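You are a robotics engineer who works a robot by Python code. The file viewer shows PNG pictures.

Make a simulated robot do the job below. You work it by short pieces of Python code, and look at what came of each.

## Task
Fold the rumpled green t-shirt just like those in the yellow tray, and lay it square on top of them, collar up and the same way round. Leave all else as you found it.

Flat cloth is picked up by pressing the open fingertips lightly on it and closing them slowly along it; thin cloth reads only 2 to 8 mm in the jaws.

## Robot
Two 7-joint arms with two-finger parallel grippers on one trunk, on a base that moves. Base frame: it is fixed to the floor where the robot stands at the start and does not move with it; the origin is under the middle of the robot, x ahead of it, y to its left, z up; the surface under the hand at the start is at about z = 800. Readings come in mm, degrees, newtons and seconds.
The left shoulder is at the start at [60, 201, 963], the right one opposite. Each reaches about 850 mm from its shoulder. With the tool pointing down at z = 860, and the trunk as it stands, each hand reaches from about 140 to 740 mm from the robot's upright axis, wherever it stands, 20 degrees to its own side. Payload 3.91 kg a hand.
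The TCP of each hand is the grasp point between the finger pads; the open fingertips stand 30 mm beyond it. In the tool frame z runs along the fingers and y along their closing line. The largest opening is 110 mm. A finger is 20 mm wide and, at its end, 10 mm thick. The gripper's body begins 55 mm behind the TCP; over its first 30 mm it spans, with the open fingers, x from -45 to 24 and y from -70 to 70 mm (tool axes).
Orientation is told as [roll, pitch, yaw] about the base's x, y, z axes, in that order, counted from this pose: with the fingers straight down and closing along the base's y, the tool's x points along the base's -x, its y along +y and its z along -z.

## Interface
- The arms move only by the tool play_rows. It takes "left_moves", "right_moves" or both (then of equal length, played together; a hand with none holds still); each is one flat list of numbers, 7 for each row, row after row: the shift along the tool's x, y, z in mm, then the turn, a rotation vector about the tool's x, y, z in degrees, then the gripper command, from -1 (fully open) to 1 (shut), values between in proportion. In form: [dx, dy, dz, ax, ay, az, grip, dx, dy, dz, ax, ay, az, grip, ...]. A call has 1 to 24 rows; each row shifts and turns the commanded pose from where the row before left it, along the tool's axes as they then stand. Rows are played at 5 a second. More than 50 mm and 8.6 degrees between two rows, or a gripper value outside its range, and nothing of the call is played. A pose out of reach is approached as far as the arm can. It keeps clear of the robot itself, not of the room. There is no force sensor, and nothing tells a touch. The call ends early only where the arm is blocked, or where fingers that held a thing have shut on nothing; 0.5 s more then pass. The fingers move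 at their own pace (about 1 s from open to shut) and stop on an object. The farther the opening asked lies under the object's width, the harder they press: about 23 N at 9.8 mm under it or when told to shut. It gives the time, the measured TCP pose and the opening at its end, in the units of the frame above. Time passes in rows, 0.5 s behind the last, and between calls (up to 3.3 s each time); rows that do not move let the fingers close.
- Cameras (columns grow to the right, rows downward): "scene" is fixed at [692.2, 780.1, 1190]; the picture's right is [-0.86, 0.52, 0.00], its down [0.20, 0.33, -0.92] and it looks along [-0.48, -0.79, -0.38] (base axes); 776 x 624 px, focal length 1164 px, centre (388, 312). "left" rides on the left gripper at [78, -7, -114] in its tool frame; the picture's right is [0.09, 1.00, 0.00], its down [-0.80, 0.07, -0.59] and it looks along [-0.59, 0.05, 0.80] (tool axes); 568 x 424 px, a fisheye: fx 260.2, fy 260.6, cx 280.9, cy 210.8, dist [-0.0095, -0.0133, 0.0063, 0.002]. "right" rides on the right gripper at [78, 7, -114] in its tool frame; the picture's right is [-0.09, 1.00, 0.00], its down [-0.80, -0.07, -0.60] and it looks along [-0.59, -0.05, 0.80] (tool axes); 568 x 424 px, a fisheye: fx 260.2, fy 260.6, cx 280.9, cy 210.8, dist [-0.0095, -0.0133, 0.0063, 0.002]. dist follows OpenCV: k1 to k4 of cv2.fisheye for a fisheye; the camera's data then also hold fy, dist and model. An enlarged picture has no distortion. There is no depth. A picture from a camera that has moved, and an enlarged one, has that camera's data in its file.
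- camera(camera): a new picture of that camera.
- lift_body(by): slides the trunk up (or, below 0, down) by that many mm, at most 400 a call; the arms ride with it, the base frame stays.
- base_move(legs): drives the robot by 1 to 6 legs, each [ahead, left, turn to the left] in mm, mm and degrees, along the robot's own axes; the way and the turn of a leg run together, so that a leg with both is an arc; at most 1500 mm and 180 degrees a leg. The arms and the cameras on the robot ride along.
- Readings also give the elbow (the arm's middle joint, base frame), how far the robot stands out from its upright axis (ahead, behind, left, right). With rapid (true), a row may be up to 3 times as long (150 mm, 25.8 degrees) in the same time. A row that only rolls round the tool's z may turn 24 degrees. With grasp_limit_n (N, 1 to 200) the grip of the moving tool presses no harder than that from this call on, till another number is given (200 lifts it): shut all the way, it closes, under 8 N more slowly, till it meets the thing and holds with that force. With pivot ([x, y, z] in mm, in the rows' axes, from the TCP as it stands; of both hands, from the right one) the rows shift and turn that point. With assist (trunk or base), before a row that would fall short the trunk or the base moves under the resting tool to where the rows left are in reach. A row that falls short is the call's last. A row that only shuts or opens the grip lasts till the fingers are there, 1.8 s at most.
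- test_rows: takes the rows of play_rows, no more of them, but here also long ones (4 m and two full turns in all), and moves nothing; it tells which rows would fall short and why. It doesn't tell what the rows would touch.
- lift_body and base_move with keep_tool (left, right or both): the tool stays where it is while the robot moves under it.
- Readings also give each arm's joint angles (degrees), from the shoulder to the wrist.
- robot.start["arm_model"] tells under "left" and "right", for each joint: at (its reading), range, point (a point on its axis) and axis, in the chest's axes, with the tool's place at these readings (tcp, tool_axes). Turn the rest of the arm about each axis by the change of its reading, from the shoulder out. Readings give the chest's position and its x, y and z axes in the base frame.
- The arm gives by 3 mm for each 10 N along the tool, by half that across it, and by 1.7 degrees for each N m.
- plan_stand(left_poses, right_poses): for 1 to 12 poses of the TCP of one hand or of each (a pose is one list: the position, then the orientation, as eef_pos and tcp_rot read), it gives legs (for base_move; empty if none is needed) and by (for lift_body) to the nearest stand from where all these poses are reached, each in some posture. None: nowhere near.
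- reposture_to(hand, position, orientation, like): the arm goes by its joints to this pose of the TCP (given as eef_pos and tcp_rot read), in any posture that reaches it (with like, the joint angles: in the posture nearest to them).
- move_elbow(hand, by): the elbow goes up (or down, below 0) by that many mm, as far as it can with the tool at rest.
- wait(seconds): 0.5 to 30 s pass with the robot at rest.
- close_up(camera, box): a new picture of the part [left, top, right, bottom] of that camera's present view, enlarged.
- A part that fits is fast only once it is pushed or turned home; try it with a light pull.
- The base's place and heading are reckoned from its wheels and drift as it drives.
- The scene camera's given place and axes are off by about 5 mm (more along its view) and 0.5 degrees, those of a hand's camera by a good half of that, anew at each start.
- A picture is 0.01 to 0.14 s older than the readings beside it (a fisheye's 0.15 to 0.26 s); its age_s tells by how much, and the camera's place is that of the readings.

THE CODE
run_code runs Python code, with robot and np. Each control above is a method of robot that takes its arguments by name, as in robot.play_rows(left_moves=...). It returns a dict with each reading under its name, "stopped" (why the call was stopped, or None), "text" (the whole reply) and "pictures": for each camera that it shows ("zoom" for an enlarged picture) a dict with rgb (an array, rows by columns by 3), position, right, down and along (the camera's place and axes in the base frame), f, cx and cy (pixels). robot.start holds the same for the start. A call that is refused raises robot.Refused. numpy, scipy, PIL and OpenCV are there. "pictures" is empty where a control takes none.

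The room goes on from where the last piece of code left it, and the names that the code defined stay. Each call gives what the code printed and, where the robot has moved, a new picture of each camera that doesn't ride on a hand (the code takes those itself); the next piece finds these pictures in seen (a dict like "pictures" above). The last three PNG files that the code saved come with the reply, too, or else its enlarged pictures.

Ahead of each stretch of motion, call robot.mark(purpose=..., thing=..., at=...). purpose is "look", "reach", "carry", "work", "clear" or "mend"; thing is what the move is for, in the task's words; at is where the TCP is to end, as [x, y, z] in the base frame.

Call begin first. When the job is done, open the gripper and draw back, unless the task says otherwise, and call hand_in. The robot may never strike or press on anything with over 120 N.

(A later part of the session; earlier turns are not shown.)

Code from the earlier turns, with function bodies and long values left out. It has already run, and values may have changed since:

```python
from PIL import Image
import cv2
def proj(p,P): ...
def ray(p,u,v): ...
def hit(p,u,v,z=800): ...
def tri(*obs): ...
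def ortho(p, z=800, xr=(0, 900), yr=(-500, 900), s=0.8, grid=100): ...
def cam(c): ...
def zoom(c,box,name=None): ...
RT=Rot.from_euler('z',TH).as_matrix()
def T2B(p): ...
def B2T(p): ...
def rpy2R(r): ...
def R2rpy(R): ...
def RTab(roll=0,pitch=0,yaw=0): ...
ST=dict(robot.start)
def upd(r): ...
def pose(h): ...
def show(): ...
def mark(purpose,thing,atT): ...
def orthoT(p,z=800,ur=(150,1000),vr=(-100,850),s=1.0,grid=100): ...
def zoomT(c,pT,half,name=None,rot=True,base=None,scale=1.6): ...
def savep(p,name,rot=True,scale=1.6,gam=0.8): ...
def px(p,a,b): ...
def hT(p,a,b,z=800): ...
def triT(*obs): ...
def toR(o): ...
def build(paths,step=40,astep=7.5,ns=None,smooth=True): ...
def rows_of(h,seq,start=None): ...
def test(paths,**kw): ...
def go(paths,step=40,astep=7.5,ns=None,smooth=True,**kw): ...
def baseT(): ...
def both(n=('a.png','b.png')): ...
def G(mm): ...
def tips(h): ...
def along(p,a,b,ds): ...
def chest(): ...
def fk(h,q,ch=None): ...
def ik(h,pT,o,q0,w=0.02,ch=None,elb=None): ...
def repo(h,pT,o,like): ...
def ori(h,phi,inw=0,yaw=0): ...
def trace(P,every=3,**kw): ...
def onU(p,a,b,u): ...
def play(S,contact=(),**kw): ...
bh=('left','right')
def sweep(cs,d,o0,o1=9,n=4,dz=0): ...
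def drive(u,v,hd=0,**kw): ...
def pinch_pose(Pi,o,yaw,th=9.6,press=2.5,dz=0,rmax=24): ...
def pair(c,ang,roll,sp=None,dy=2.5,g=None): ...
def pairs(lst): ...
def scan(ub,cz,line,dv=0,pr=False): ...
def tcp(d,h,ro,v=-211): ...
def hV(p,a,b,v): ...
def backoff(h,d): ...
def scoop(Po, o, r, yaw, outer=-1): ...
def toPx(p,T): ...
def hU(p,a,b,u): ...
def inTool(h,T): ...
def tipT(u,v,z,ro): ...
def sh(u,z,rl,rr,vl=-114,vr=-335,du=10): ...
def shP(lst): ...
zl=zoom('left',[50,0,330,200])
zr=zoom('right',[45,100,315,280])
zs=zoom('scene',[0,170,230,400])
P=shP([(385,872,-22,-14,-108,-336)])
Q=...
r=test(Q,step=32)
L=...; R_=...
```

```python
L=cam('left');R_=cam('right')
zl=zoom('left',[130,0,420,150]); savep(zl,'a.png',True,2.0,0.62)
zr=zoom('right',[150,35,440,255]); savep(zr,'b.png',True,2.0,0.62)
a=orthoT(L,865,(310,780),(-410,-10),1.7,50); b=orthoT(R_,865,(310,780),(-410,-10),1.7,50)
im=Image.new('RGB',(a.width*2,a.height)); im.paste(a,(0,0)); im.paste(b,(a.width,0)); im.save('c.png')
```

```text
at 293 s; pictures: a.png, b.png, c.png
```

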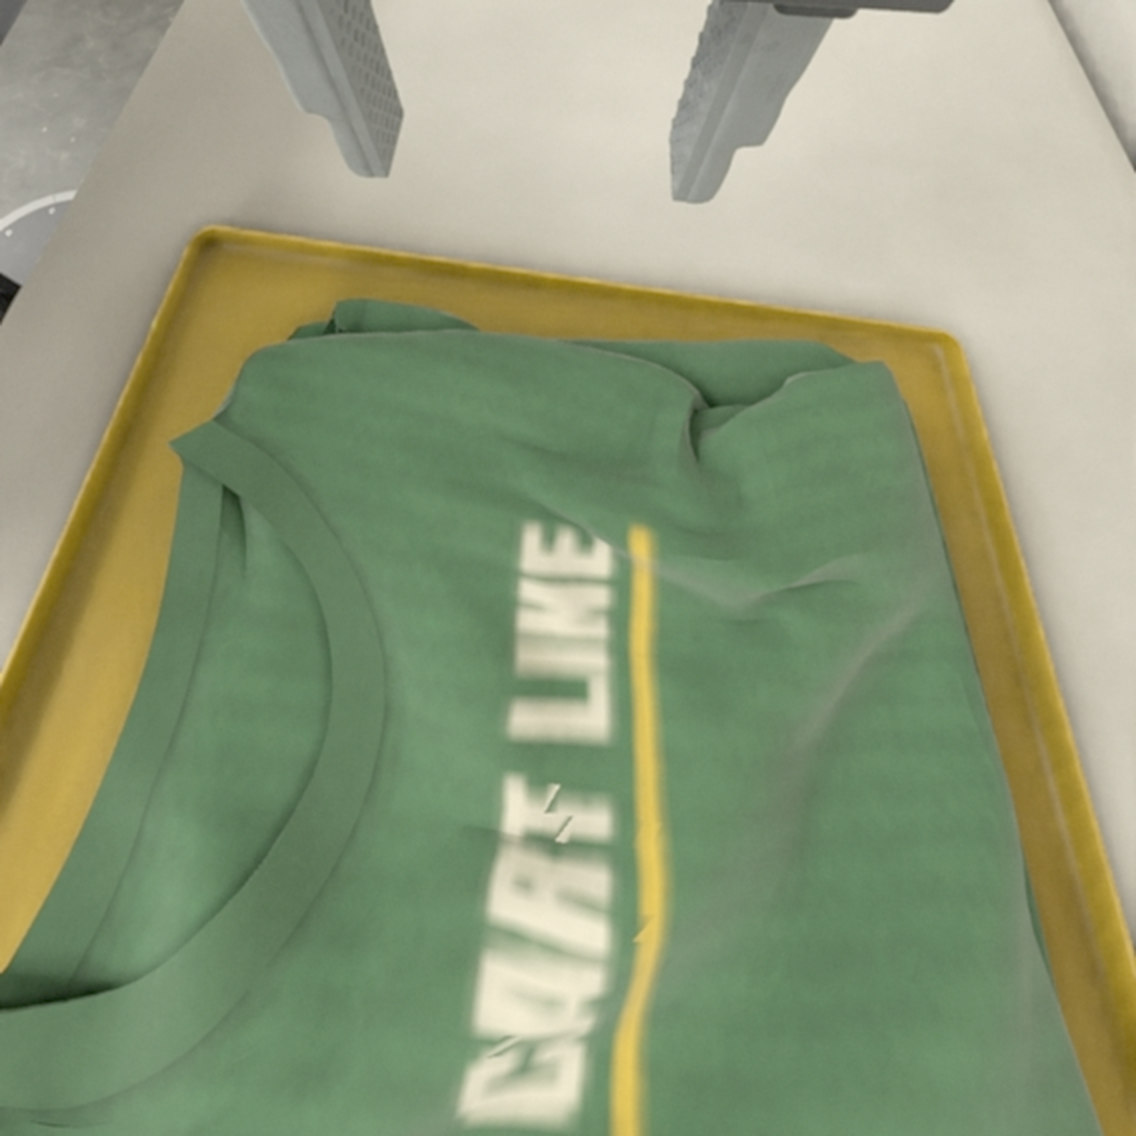

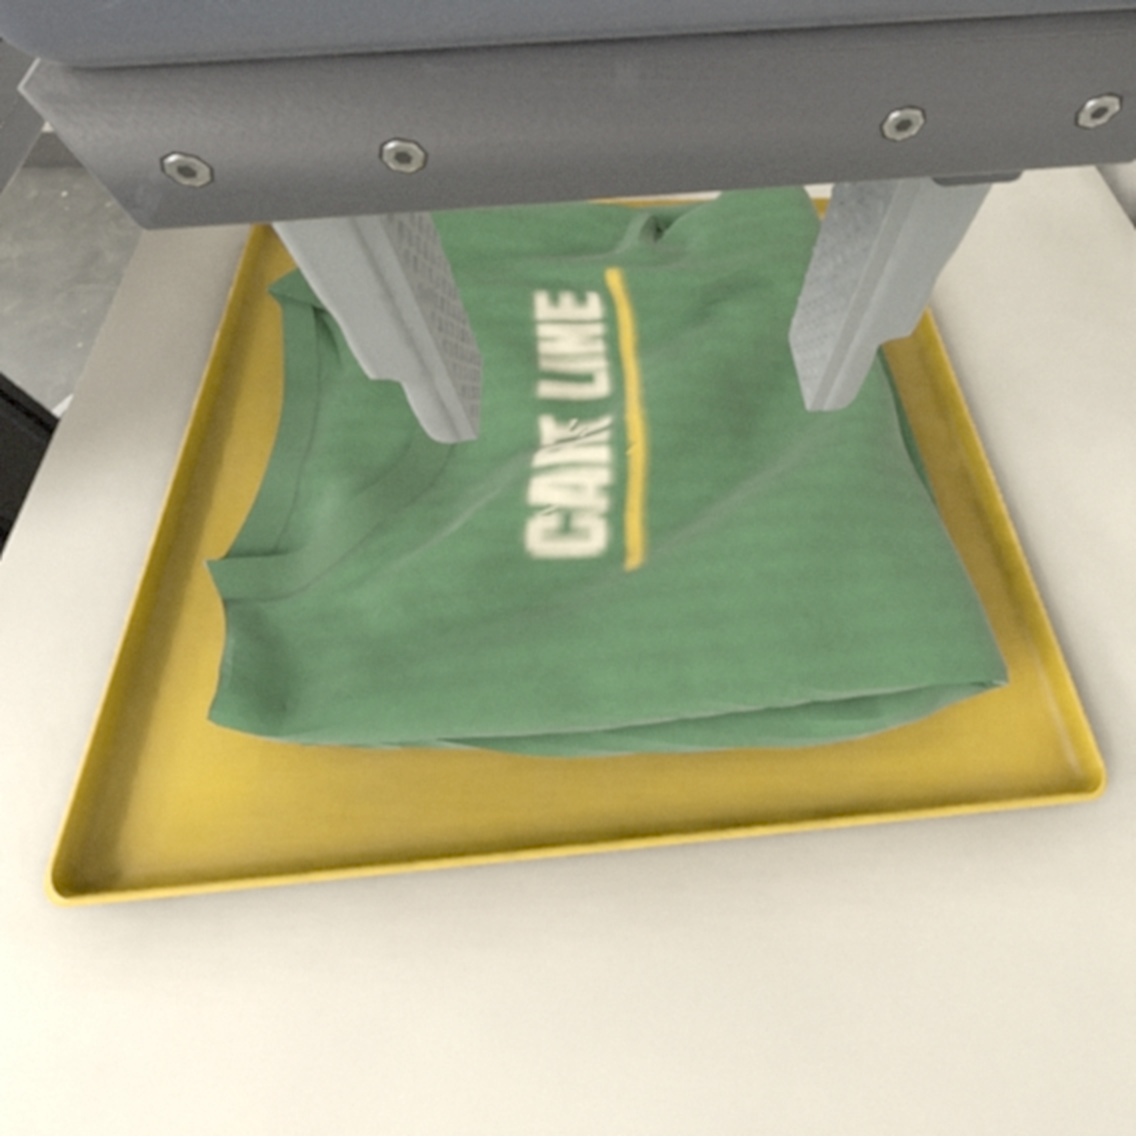

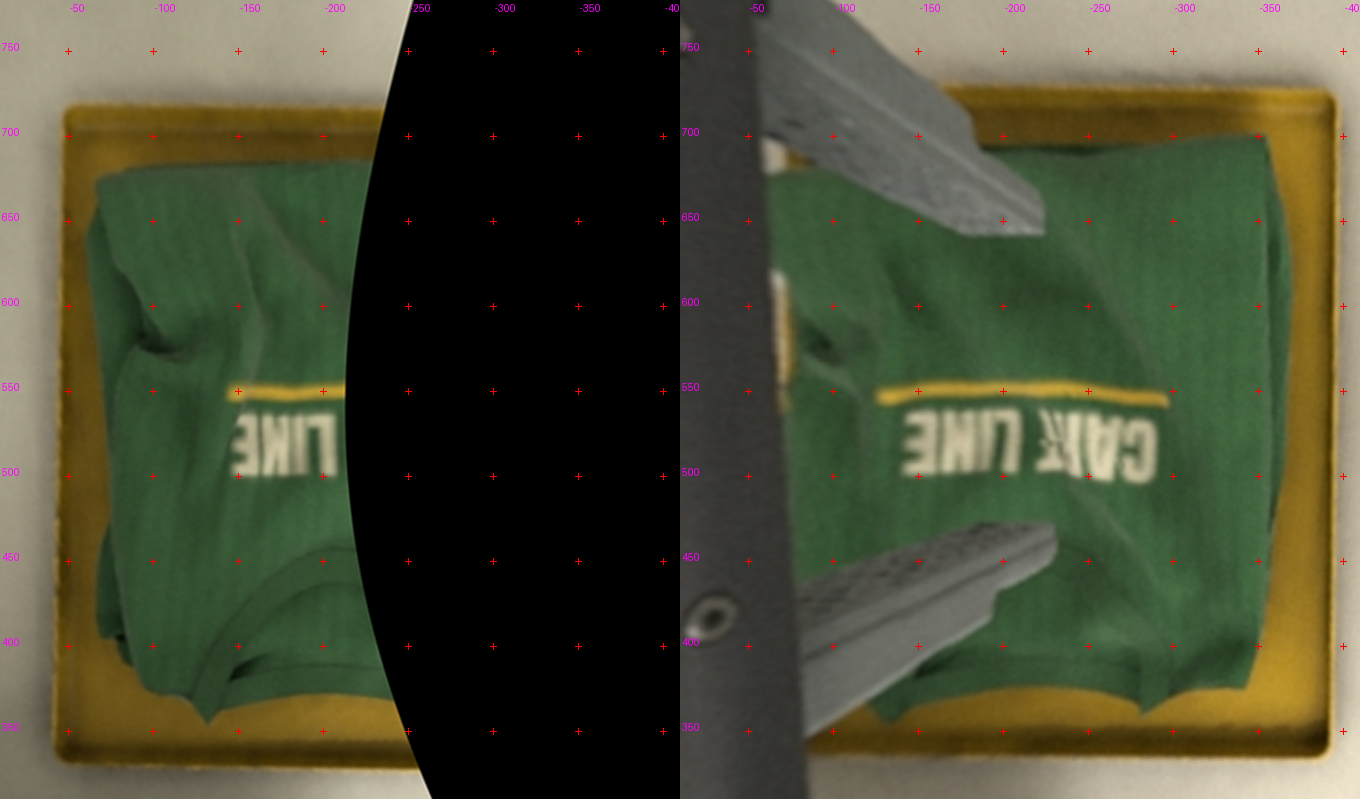

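```python
for nm,a,b in [('tip L',(171,443),(269,291)),('E top',(525,524),(535,293)),('line L',(639,527),(612,269)),('T mark',(565,830),(575,432)),('T mark2',(553,797),(562,425)),('C mark',(505,1046),(550,511)),('line mark',(645,930),(632,449)),('pucker',(700,407),(660,228)),('L bottom',(611,742),(609,394)),('L top',(510,738),(540,396)),('far-left rise',(790,378),(718,195)),('neck crotch',(225,484),(315,306))]:
    print(nm,triT((zl,*a),(zr,*b)))
zs=zoom('scene',[0,170,230,400]); savep(zs,'c.png',False,1.5,0.55)
z1=zoom('left',[140,50,260,125]); savep(z1,'a.png',True,2.0,0.6)
z2=zoom('right',[215,195,320,250]); savep(z2,'b.png',True,2.0,0.6)
```

```text
tip L (array([ 352.7, -131.3,  860.7]), array([0.1, 0.1]))
E top (array([ 500.4, -146.2,  871.2]), array([0.5, 0.5]))
line L (array([ 542.8, -143.7,  887.6]), array([0.9, 0.9]))
T mark (array([ 521. , -228.6,  864.9]), array([0.7, 0.7]))
T mark2 (array([ 515.8, -222.3,  861.4]), array([2., 2.]))
C mark (array([ 506.5, -269.8,  868.8]), array([0.9, 0.9]))
line mark (array([ 546.3, -244.8,  876.3]), array([0.8, 0.8]))
pucker (array([577.3, -95.6, 866.2]), array([0.3, 0.3]))
L bottom (array([ 538.3, -207.1,  862.3]), array([0.6, 0.6]))
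L top (array([ 502. , -207.7,  864.6]), array([1., 1.]))
far-left rise (array([614.2, -82.3, 881.3]), array([0.6, 0.6]))
neck crotch (array([ 379.2, -143.2,  861.3]), array([0.3, 0.3]))
at 293 s; pictures: c.png, a.png, b.png
```

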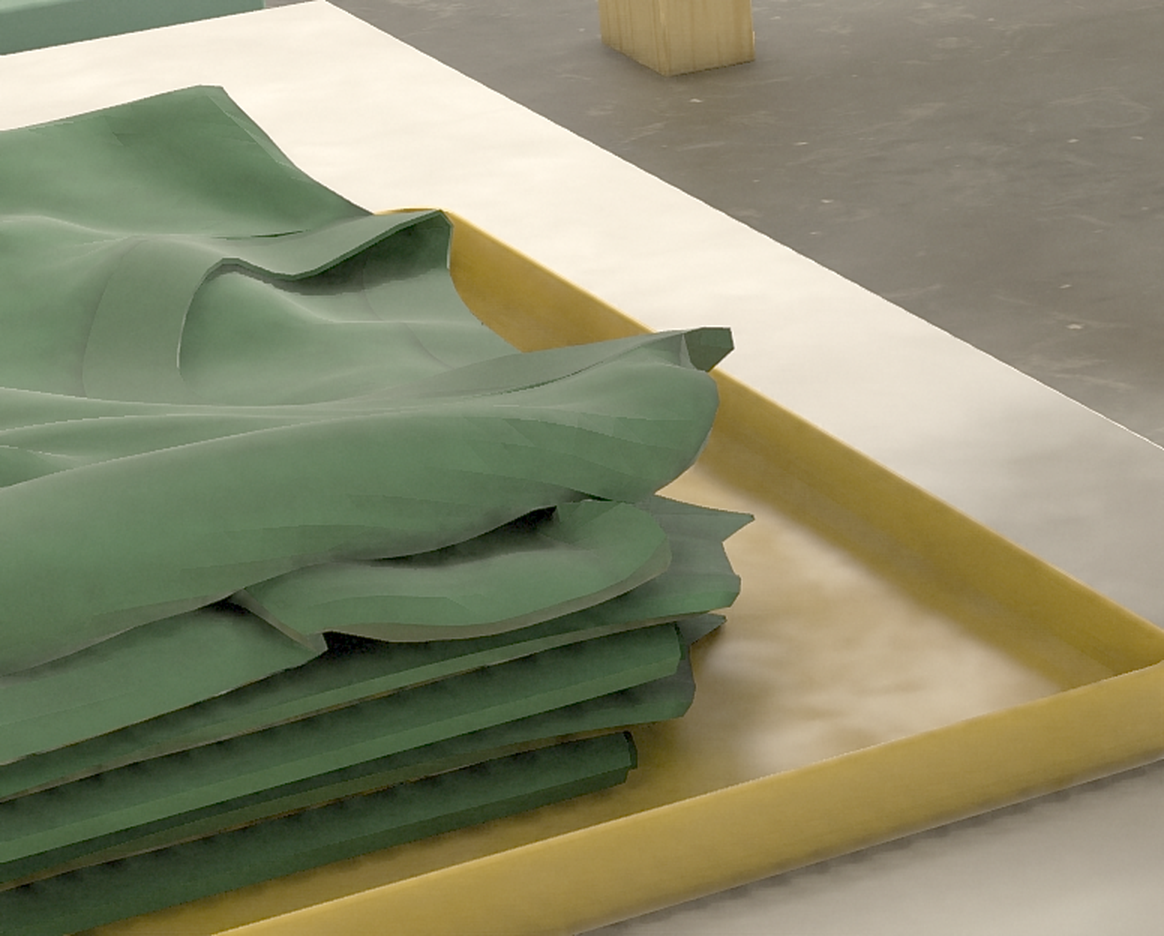

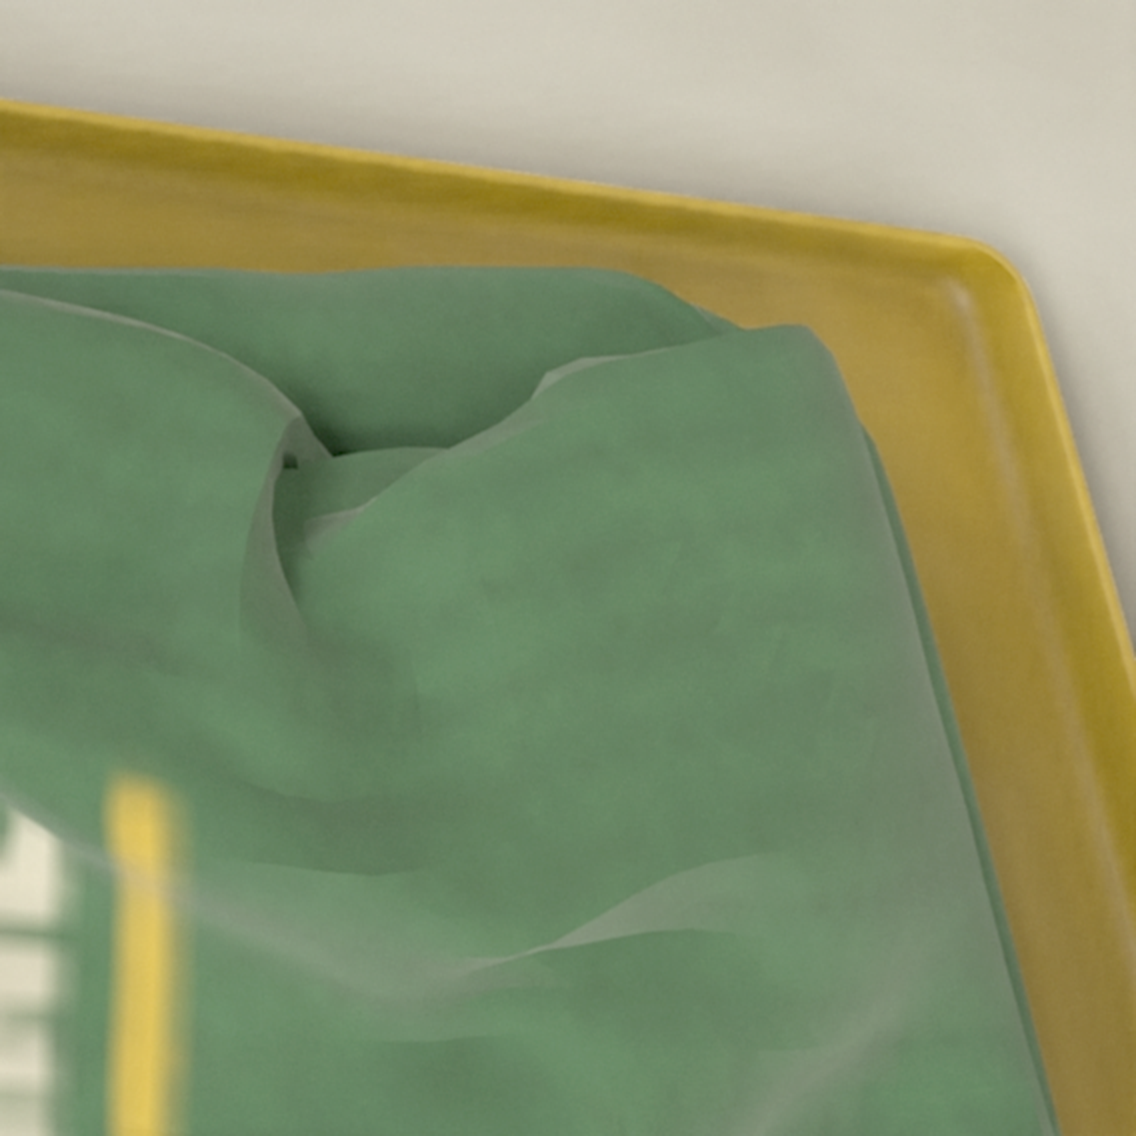

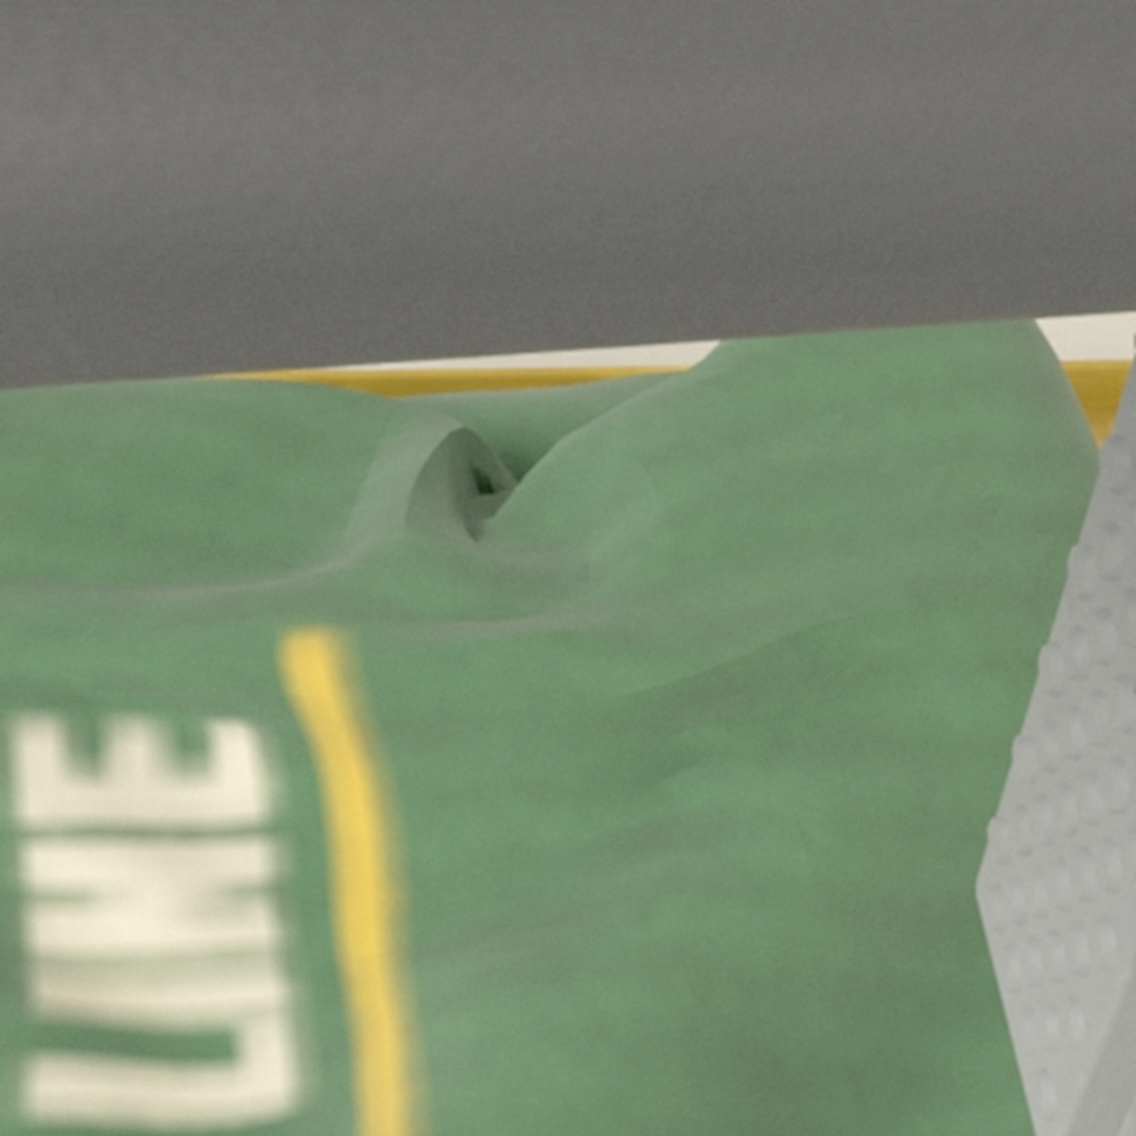

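```python
from scipy.ndimage import uniform_filter, gaussian_filter, median_filter
def hmap(pa,pb,ur=(340,720),vr=(-370,-50),zs_=np.arange(832,906,2.),win=21):
    us=np.arange(ur[1],ur[0],-1.); vs=np.arange(vr[1],vr[0],-1.); V,U=np.meshgrid(vs,us); SC=[]
    for z in zs_:
        Pw=np.stack([U,V,np.full_like(U,z)],-1)@RT.T; I=[]; M=np.ones_like(U,bool)
        for p in (pa,pb):
            uv=proj(p,Pw).astype(np.float32); H,W_=p['rgb'].shape[:2]
            M&=(uv[...,0]>2)&(uv[...,0]<W_-3)&(uv[...,1]>2)&(uv[...,1]<H-3)
            im=cv2.remap(p['rgb'].astype(np.float32),uv[...,0],uv[...,1],cv2.INTER_LINEAR)
            M&=(im[...,1]>im[...,2]*1.12)
            g=np.log(gaussian_filter(im.mean(-1),1.2)+5); I.append(g-gaussian_filter(g,7))
        a,b=I; f=lambda x:uniform_filter(x*M,win)
        SC.append(np.where(uniform_filter(M*1.,win)>.7,f(a*b)/np.sqrt(f(a*a)*f(b*b)+1e-10),-1))
    SC=gaussian_filter(np.array(SC),(0.7,2,2)); return us,vs,zs_[SC.argmax(0)],SC.max(0)
us,vs,Z,Cq=hmap(zl,zr)
print('u\\v ',' '.join(f'{int(v):4d}' for v in vs[10::15][:16]))
for i in range(10,len(us),20):
    print(int(us[i]),' ',' '.join((f'{int(Z[i,j]):4d}' if Cq[i,j]>0.5 else '   .') for j in range(10,len(vs),15)[:16]))
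```

```text
u\v   -60  -75  -90 -105 -120 -135 -150 -165 -180 -195 -210 -225 -240 -255 -270 -285
710      .    .    .    .    .    .    .    .  832  834  840    .  836  832    .    .
690    832    .    .    .    .    .    .    .    .    .  850  848  840  836    .    .
670      .  856  886    .    .    .    .    .    .    .    .  896  840  840    .    .
650      .    .  876    .  904    .    .    .    .    .    .    .  876    .    .    .
630      .    .  882  876  892  870    .    .    .    .    .    .    .    .    .    .
610    854    .    .  862  892    .    .  832    .    .    .  856    .    .    .    .
590      .    .    .  878  882  904  840    .  880    .  890  888    .    .    .    .
570      .    .  870  872    .    .  900  852  844  880  860  860  860  860  844    .
550      .    .    .  874  882  890  854  856  848  854  860  864  868  864  854    .
530      .    .    .    .  882  872  868  866  860  860  860  864  862  862  856    .
510    846    .    .  842  880  876  872  868  862  862  862  862  844  872    .    .
490    846    .  832  876  874  872  870  850  850  864  862  860  862  868    .    .
470      .    .  858  876  876  870    .  868    .    .    .    .    .  852    .    .
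450      .    .    .    .    .    .    .    .    .    .    .    .  848  856    .    .
430      .    .    .    .    .    .    .    .    .    .  840  846  850  856    .  842
410      .    .    .    .    .    .    .    .    .    .  846  846  856  856  856  836
390      .    .    .    .    .    .    .  858    .  844  842  844  844  834  846    .
370      .    .    .    .    .  862  862  850  842  834  836  836  834  836    .    .
350      .    .    .    .  864  858  832  832  832  832  832  832  832  834    .    .
at 293 s; pictures: none, as the robot has not moved
```

```python
PA={'left':[([560,-55,1030],[-8,-6,25],G(58)),([655,-58,945],[-12,-12,-45],G(48))],
    'right':[([470,-260,1040],[-4,-6,90],G(30)),([412,-135,955],[-3,-14,90],1)]}
trace(PA,every=4,astep=8.3); r=test(PA,astep=8.3)
if 'every row' in r['text']:
    mark('work','far corner of the folded green t-shirt',[660,-68,880])
    ok=go(PA,astep=8.3); show()
    L,R_=both()
```

```text
left
   [ 515.  -62. 1051.] [-45  45 -18  89  -9  49  94] 0.0 [ 265.   94. 1420.]
   [ 560.  -55. 1030.] [-33  50  -8  82 -15  49  61] 0.0 [ 310.  116. 1393.]
   [603. -56. 996.] [-20  56   4  73 -18  49  26] 0.0 [ 359.  147. 1347.]
   [644. -58. 955.] [-11  68  15  57 -21  57 -11] 0.0 [ 404.  162. 1276.]
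   [655. -58. 945.] [-10  72  17  51 -22  60 -20] 0.0 [ 412.  160. 1255.]
right
   [ 499. -287. 1066.] [ 10  22   9 101 -25  56 -78] 0.0 [ 221. -358. 1425.]
   [ 470. -260. 1040.] [ 10  21  10 109 -24  48 -76] 0.0 [ 216. -358. 1427.]
   [ 444. -211. 1005.] [  7  24  10 117 -24  39 -69] 0.0 [ 233. -352. 1422.]
   [ 418. -149.  965.] [  0  30   8 123 -26  27 -59] 0.0 [ 270. -329. 1411.]
   [ 412. -135.  955.] [ -2  33   7 124 -27  24 -57] 0.0 [ 280. -320. 1407.]
17 rows; every row is in reach
left T [654.8 -58.  945.5] rpyT [-12.1 -12.  -44.9] open 49.5 J [-9.8, 71.5, 16.4, 51.8, -21.4, 60.2, -20.0] elbT [ 410.  162. 1257.]
right T [ 412.4 -134.9  954.9] rpyT [ -2.9 -13.6  90.1] open 0.0 J [-2.5, 32.4, 7.6, 123.9, -27.5, 24.3, -55.9] elbT [ 278. -318. 1409.]
baseT [ 34.9 -25.4] 6.5 chest z 1137.6 out [680.0, 290.0, 290.0, 360.0] t 297.9 stopped None
at 298 s; pictures: scene, a.png, b.png
```

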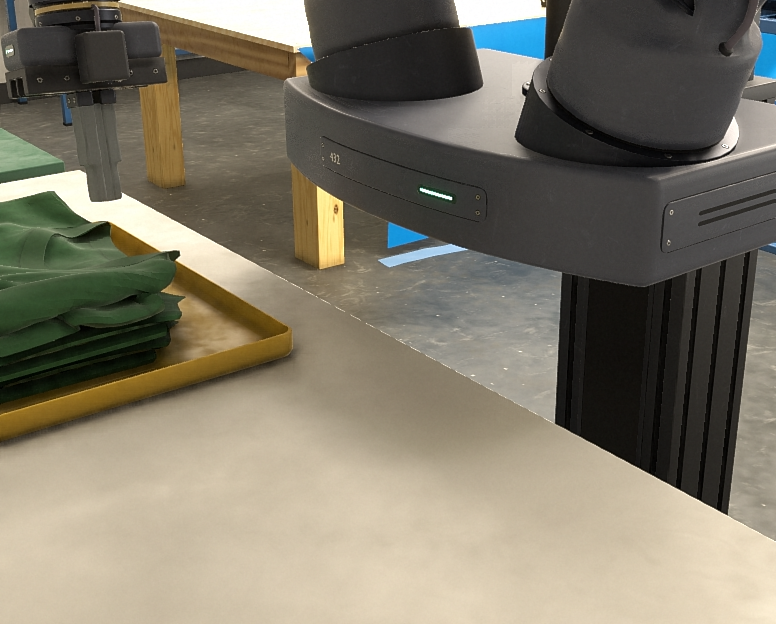

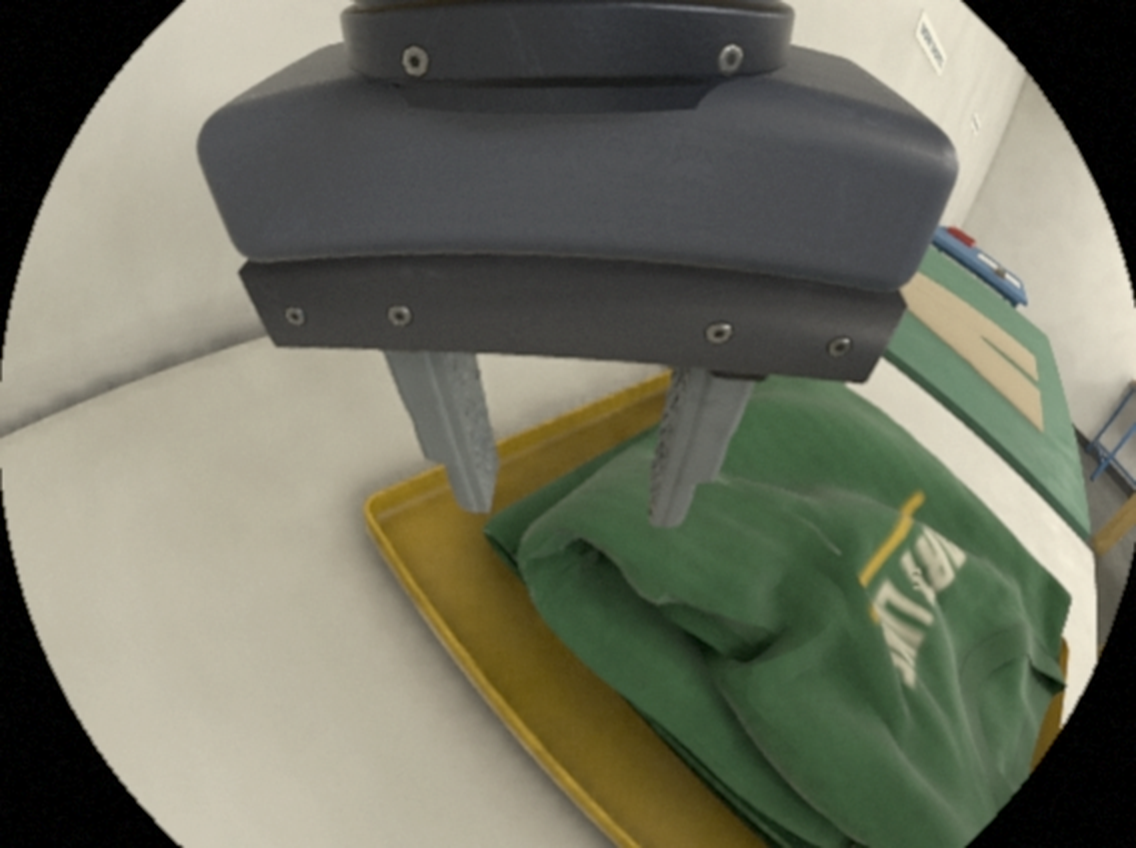

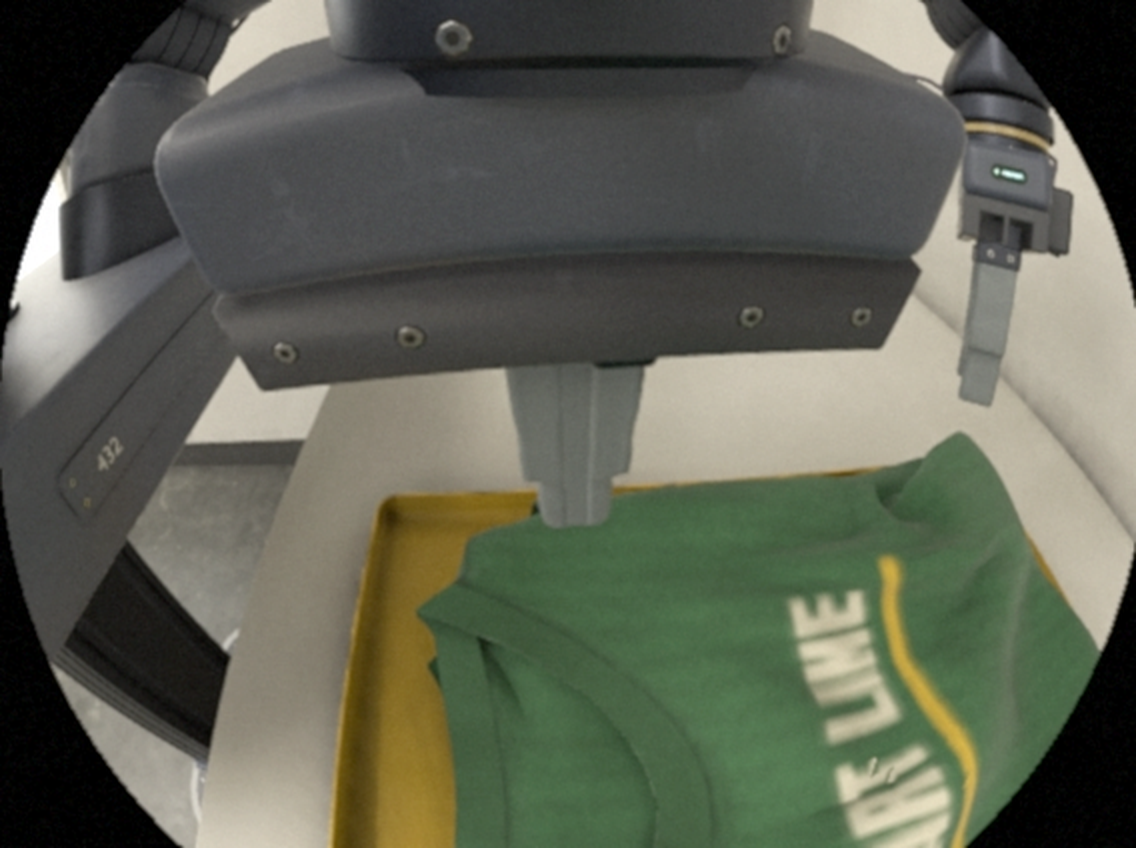

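```python
zlF,zrF,z1F=zl,zr,z1
zl=zoom('left',[180,60,340,210]); savep(zl,'a.png',True,2.0,0.6)
zr=zoom('right',[45,135,155,235]); savep(zr,'b.png',True,2.0,0.6)
zl3=zoom('left',[30,0,330,240]); savep(zl3,'c.png',True,2.0,0.6)
```

```text
at 298 s; pictures: a.png, b.png, c.png
```

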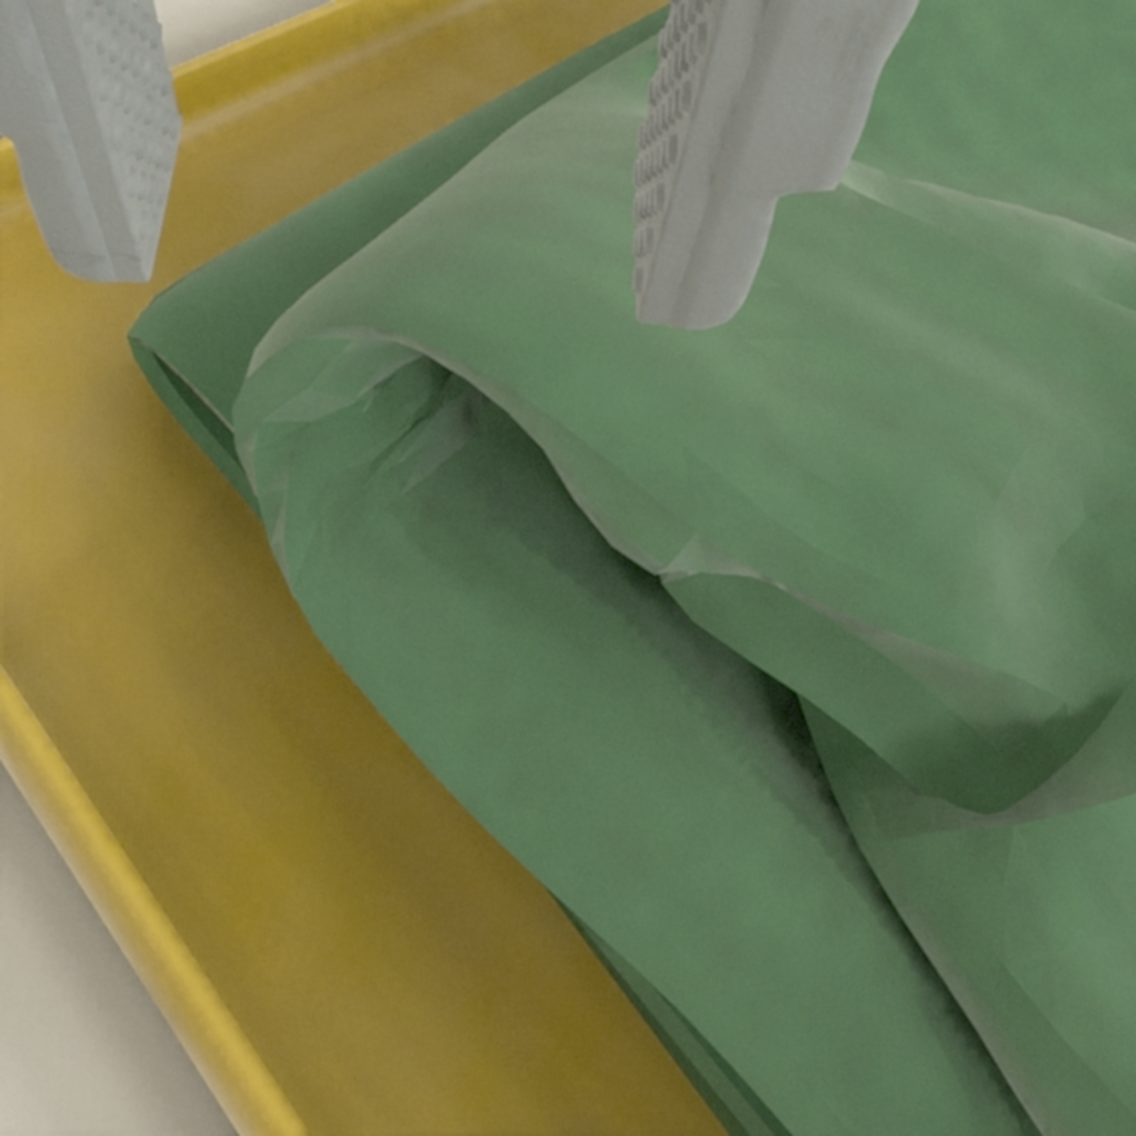

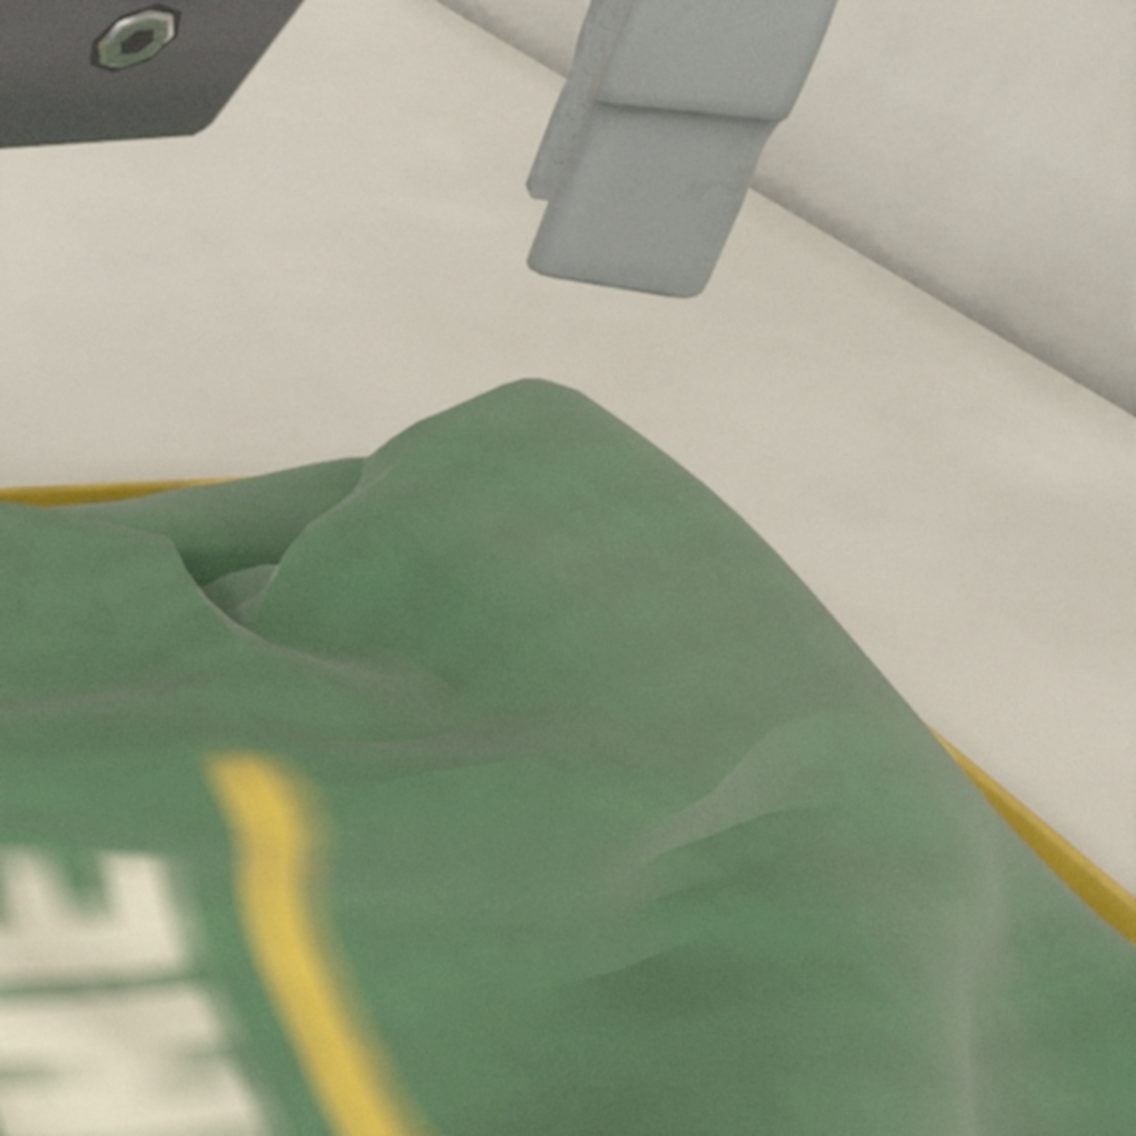

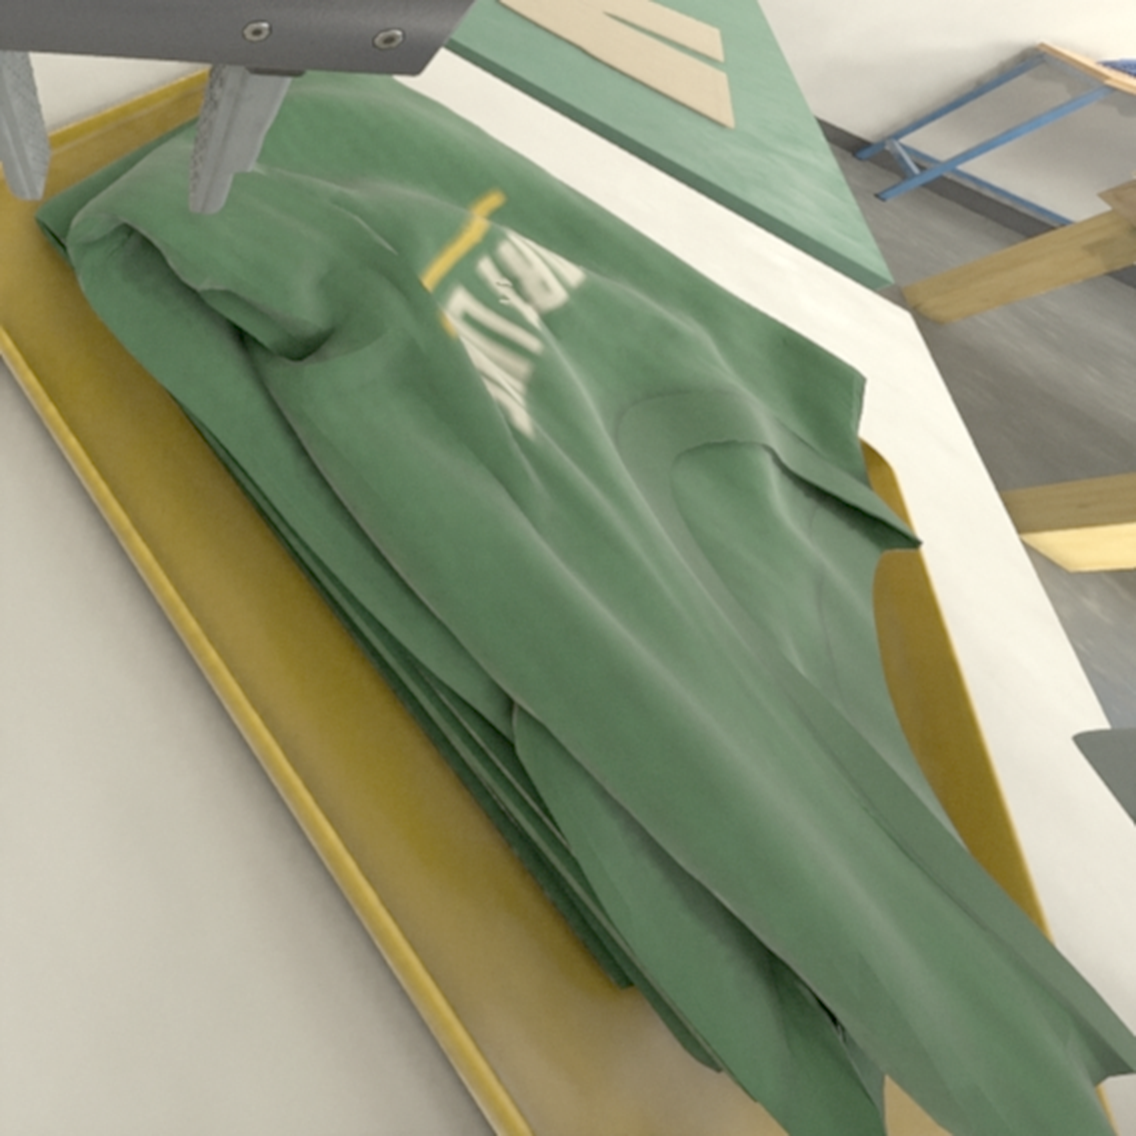

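```python
print('top',triT((zl,370,330),(z1F,790,326),(zr,530,380)), triT((z1F,790,326),(zr,530,380)))
print('kink',triT((zl,660,573),(z1F,545,372),(zr,365,460)))
print('end',triT((zl,240,400),(z1F,830,355)))
print('lower edge',triT((zl,300,600),(z1F,620,272)))
print('sample corner',hT(zl,135,338,832),hT(zl,155,298,832))
for z in (840,850,860,870): print(z,hT(zl,235,420,z),hT(zl,262,515,z),hT(zl,320,637,z),hT(zl,545,885,z))
```

```text
top (array([655.8, -71.4, 889.2]), array([3.2, 1.9, 1.7])) (array([653.1, -71.7, 889.7]), array([0.4, 0.4]))
kink (array([615.3, -82.8, 882.4]), array([2.5, 2.3, 0.2]))
end (array([673.7, -68.9, 864. ]), array([2.6, 2.6]))
lower edge (array([644.5, -58.1, 858.3]), array([2., 2.]))
sample corner [703.1 -77.5 832. ] [707.7 -84.7 832. ]
840 [679.  -77.5 840. ] [664.6 -71.2 840. ] [645.9 -66.5 840. ] [604.9 -69.1 840. ]
850 [674.8 -72.4 850. ] [661.1 -66.4 850. ] [643.4 -62.  850. ] [604.5 -64.4 850. ]
860 [670.6 -67.3 860. ] [657.7 -61.6 860. ] [640.9 -57.4 860. ] [604.  -59.7 860. ]
870 [666.4 -62.1 870. ] [654.2 -56.8 870. ] [638.4 -52.8 870. ] [603.6 -55.  870. ]
at 298 s; pictures: none, as the robot has not moved
```

```python
def byTip(Pt,o,rpy,side):
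    # TCP for the inner tip edge of finger `side` (+1: +y finger, -1: -y finger, 0: middle) at Pt
    Rm=rpy2R(rpy); return np.array(Pt,float)-side*Rm[:,1]*o/2-Rm[:,2]*30
oL=[-12,-10,-60]; oR=[-3,-12,90]
Pi=np.array([655,-92,853.])
print('outer tip',Pi+rpy2R(oL)[:,1]*48)
D={'left':[(byTip(Pi+[0,0,22],48,oL,-1),oL,G(48)),(byTip(Pi,48,oL,-1),oL,G(48))],
   'right':[(byTip([411,-108,880],0,oR,0),oR,1),(byTip([411,-108,851],0,oR,0),oR,1)]}
r=test(D,step=12)
if 'every row' in r['text']:
    ok=go(D,step=[16,8],astep=6); show()
    zl=zoom('left',[190,70,370,230]); savep(zl,'a.png',True,2.0,0.6)
    zs=zoom('scene',[0,170,230,400]); savep(zs,'c.png',False,1.5,0.55)
```

```text
outer tip [696.52731587 -70.02525132 843.17185384]
8 rows; every row is in reach
left T [678.9 -73.9 878.7] rpyT [-12.4 -10.2 -60.1] open 47.1 J [-11.9, 90.9, 18.1, 23.0, -22.7, 74.5, -40.1] elbT [ 425.  109. 1157.]
right T [ 409.6 -113.5  882.1] rpyT [ -3.  -12.2  90.1] open 0.0 J [-11.9, 46.9, -3.4, 122.5, -33.4, 10.5, -47.5] elbT [ 339. -258. 1372.]
baseT [ 34.8 -25.4] 6.4 chest z 1137.7 out [720.0, 290.0, 290.0, 300.0] t 300.1 stopped None
at 300 s; pictures: scene, a.png, c.png
```

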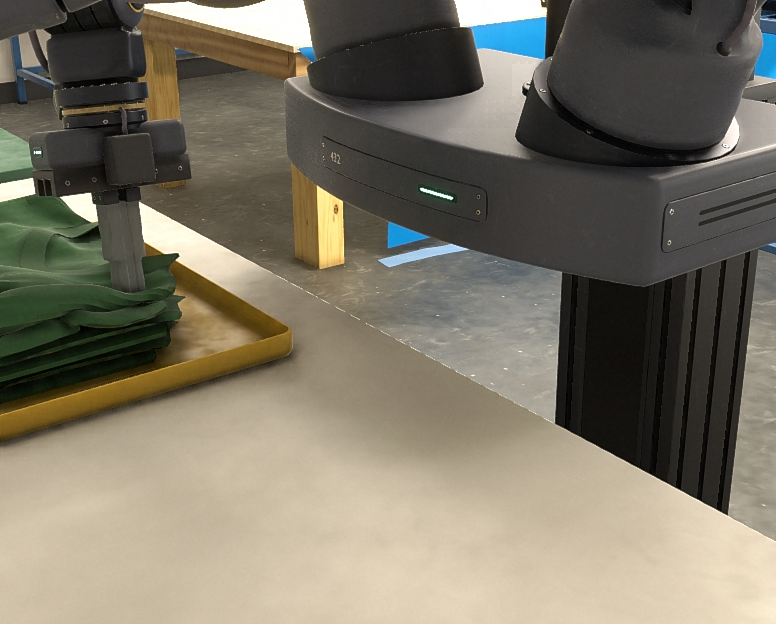

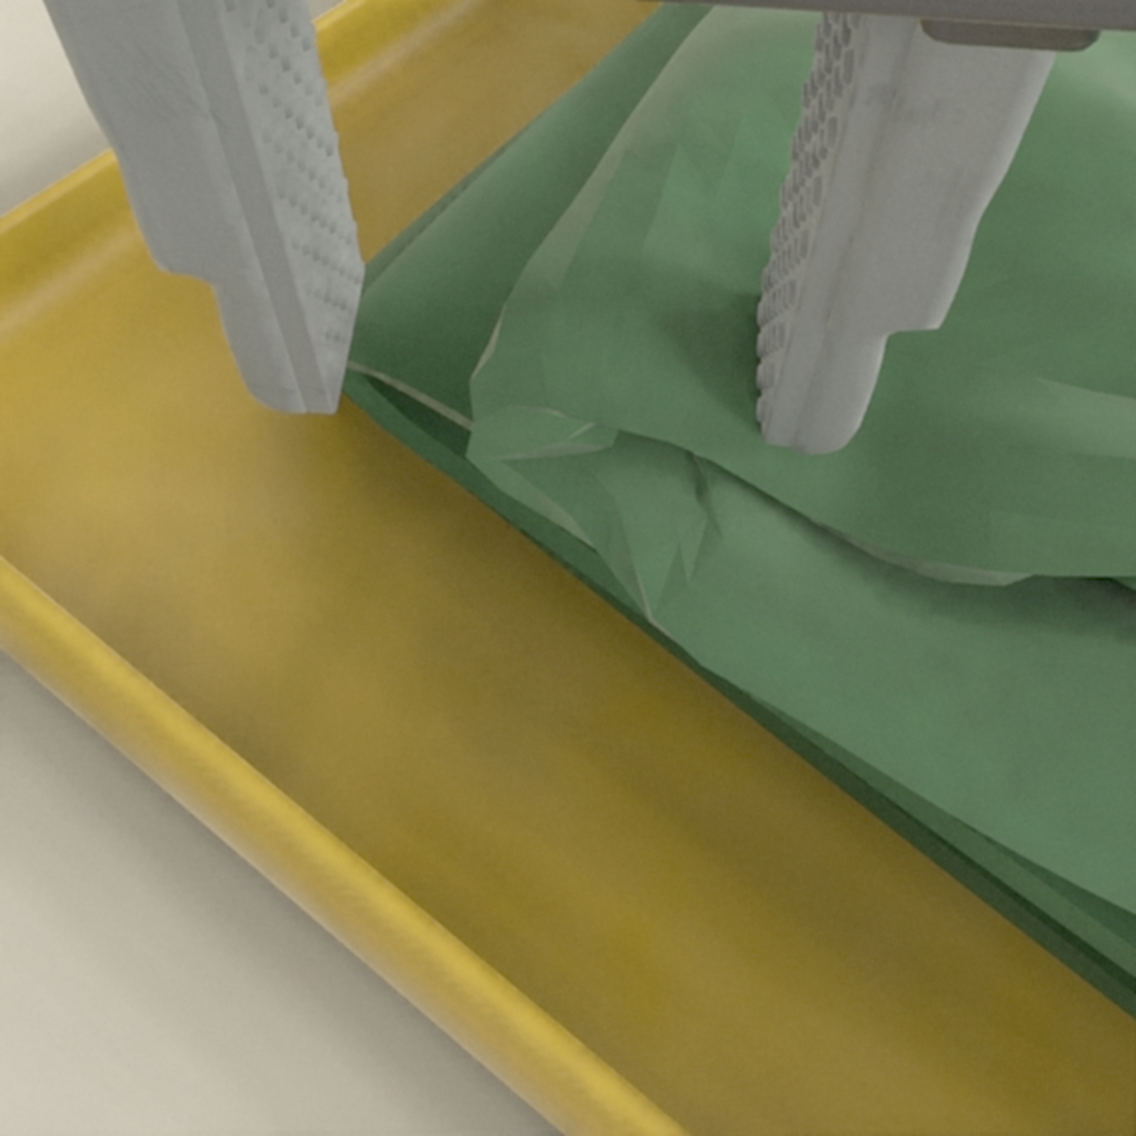

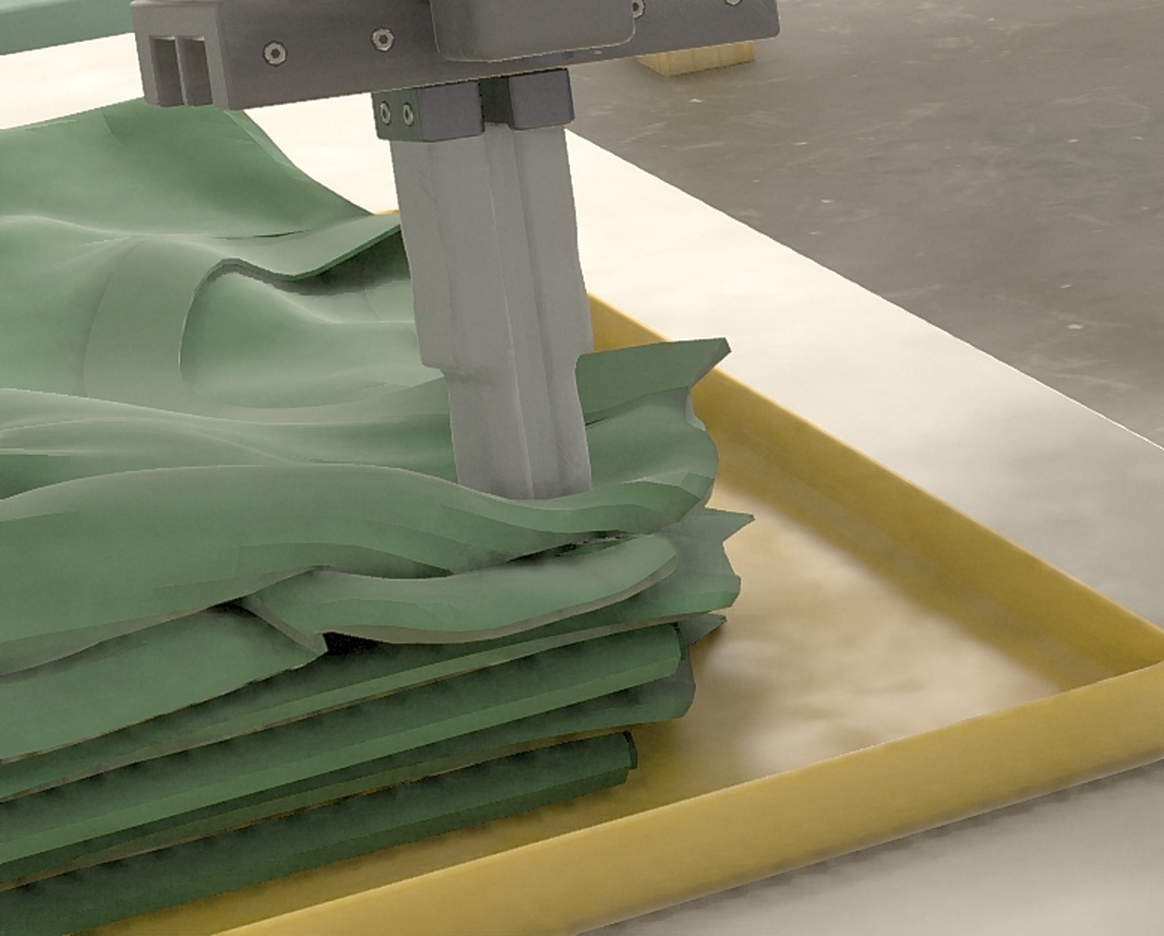

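```python
print('corner now',hT(zl,468,450,850),hT(zl,472,380,855))
e=rpy2R(oL)[:,1]; W=[]
for k,o in ((1,38),(2.5,28),(4,18),(5,10)):
    W.append((byTip(Pi+e*k+[0,0,-0.6*k],o,oL,-1),oL,G(o)))
W+=[(W[-1][0]+[0,0,0.01*i],None,1) for i in (1,2,3)]
ok=go({'left':W},ns=[1]*7,smooth=False,contact=('left',)); print('open',ST['left_opening'])
pc=W[-1][0]
if ST['left_opening']>3:
    P={'left':[(pc+[5,0,10],None,1),(pc+[18,1,8],None,1)]}
    r=test(P,step=7)
    ok=go(P,step=7,contact=('left',))
show()
zl=zoom('left',[60,20,370,230]); savep(zl,'a.png',True,2.0,0.6)
R_=cam('right'); savep(R_,'b.png',True,2)
zs=zoom('scene',[0,170,230,400]); savep(zs,'c.png',False,1.5,0.55)
```

```text
corner now [677.5 -65.5 850. ] [681.1 -69.7 855. ]
open 8.8
4 rows; every row is in reach
left T [683.8 -79.4 886. ] rpyT [-12.6 -10.1 -60.2] open 7.8 J [-13.4, 93.2, 18.2, 16.6, -22.2, 78.4, -41.0] elbT [ 422.   96. 1147.]
right T [ 409.9 -113.8  882.4] rpyT [ -3.1 -12.3  90.1] open 0.0 J [-11.8, 46.8, -3.4, 122.6, -33.5, 10.4, -47.5] elbT [ 338. -259. 1372.]
baseT [ 34.8 -25.4] 6.5 chest z 1137.6 out [720.0, 290.0, 290.0, 300.0] t 303.2 stopped None
at 303 s; pictures: scene, a.png, b.png, c.png
```

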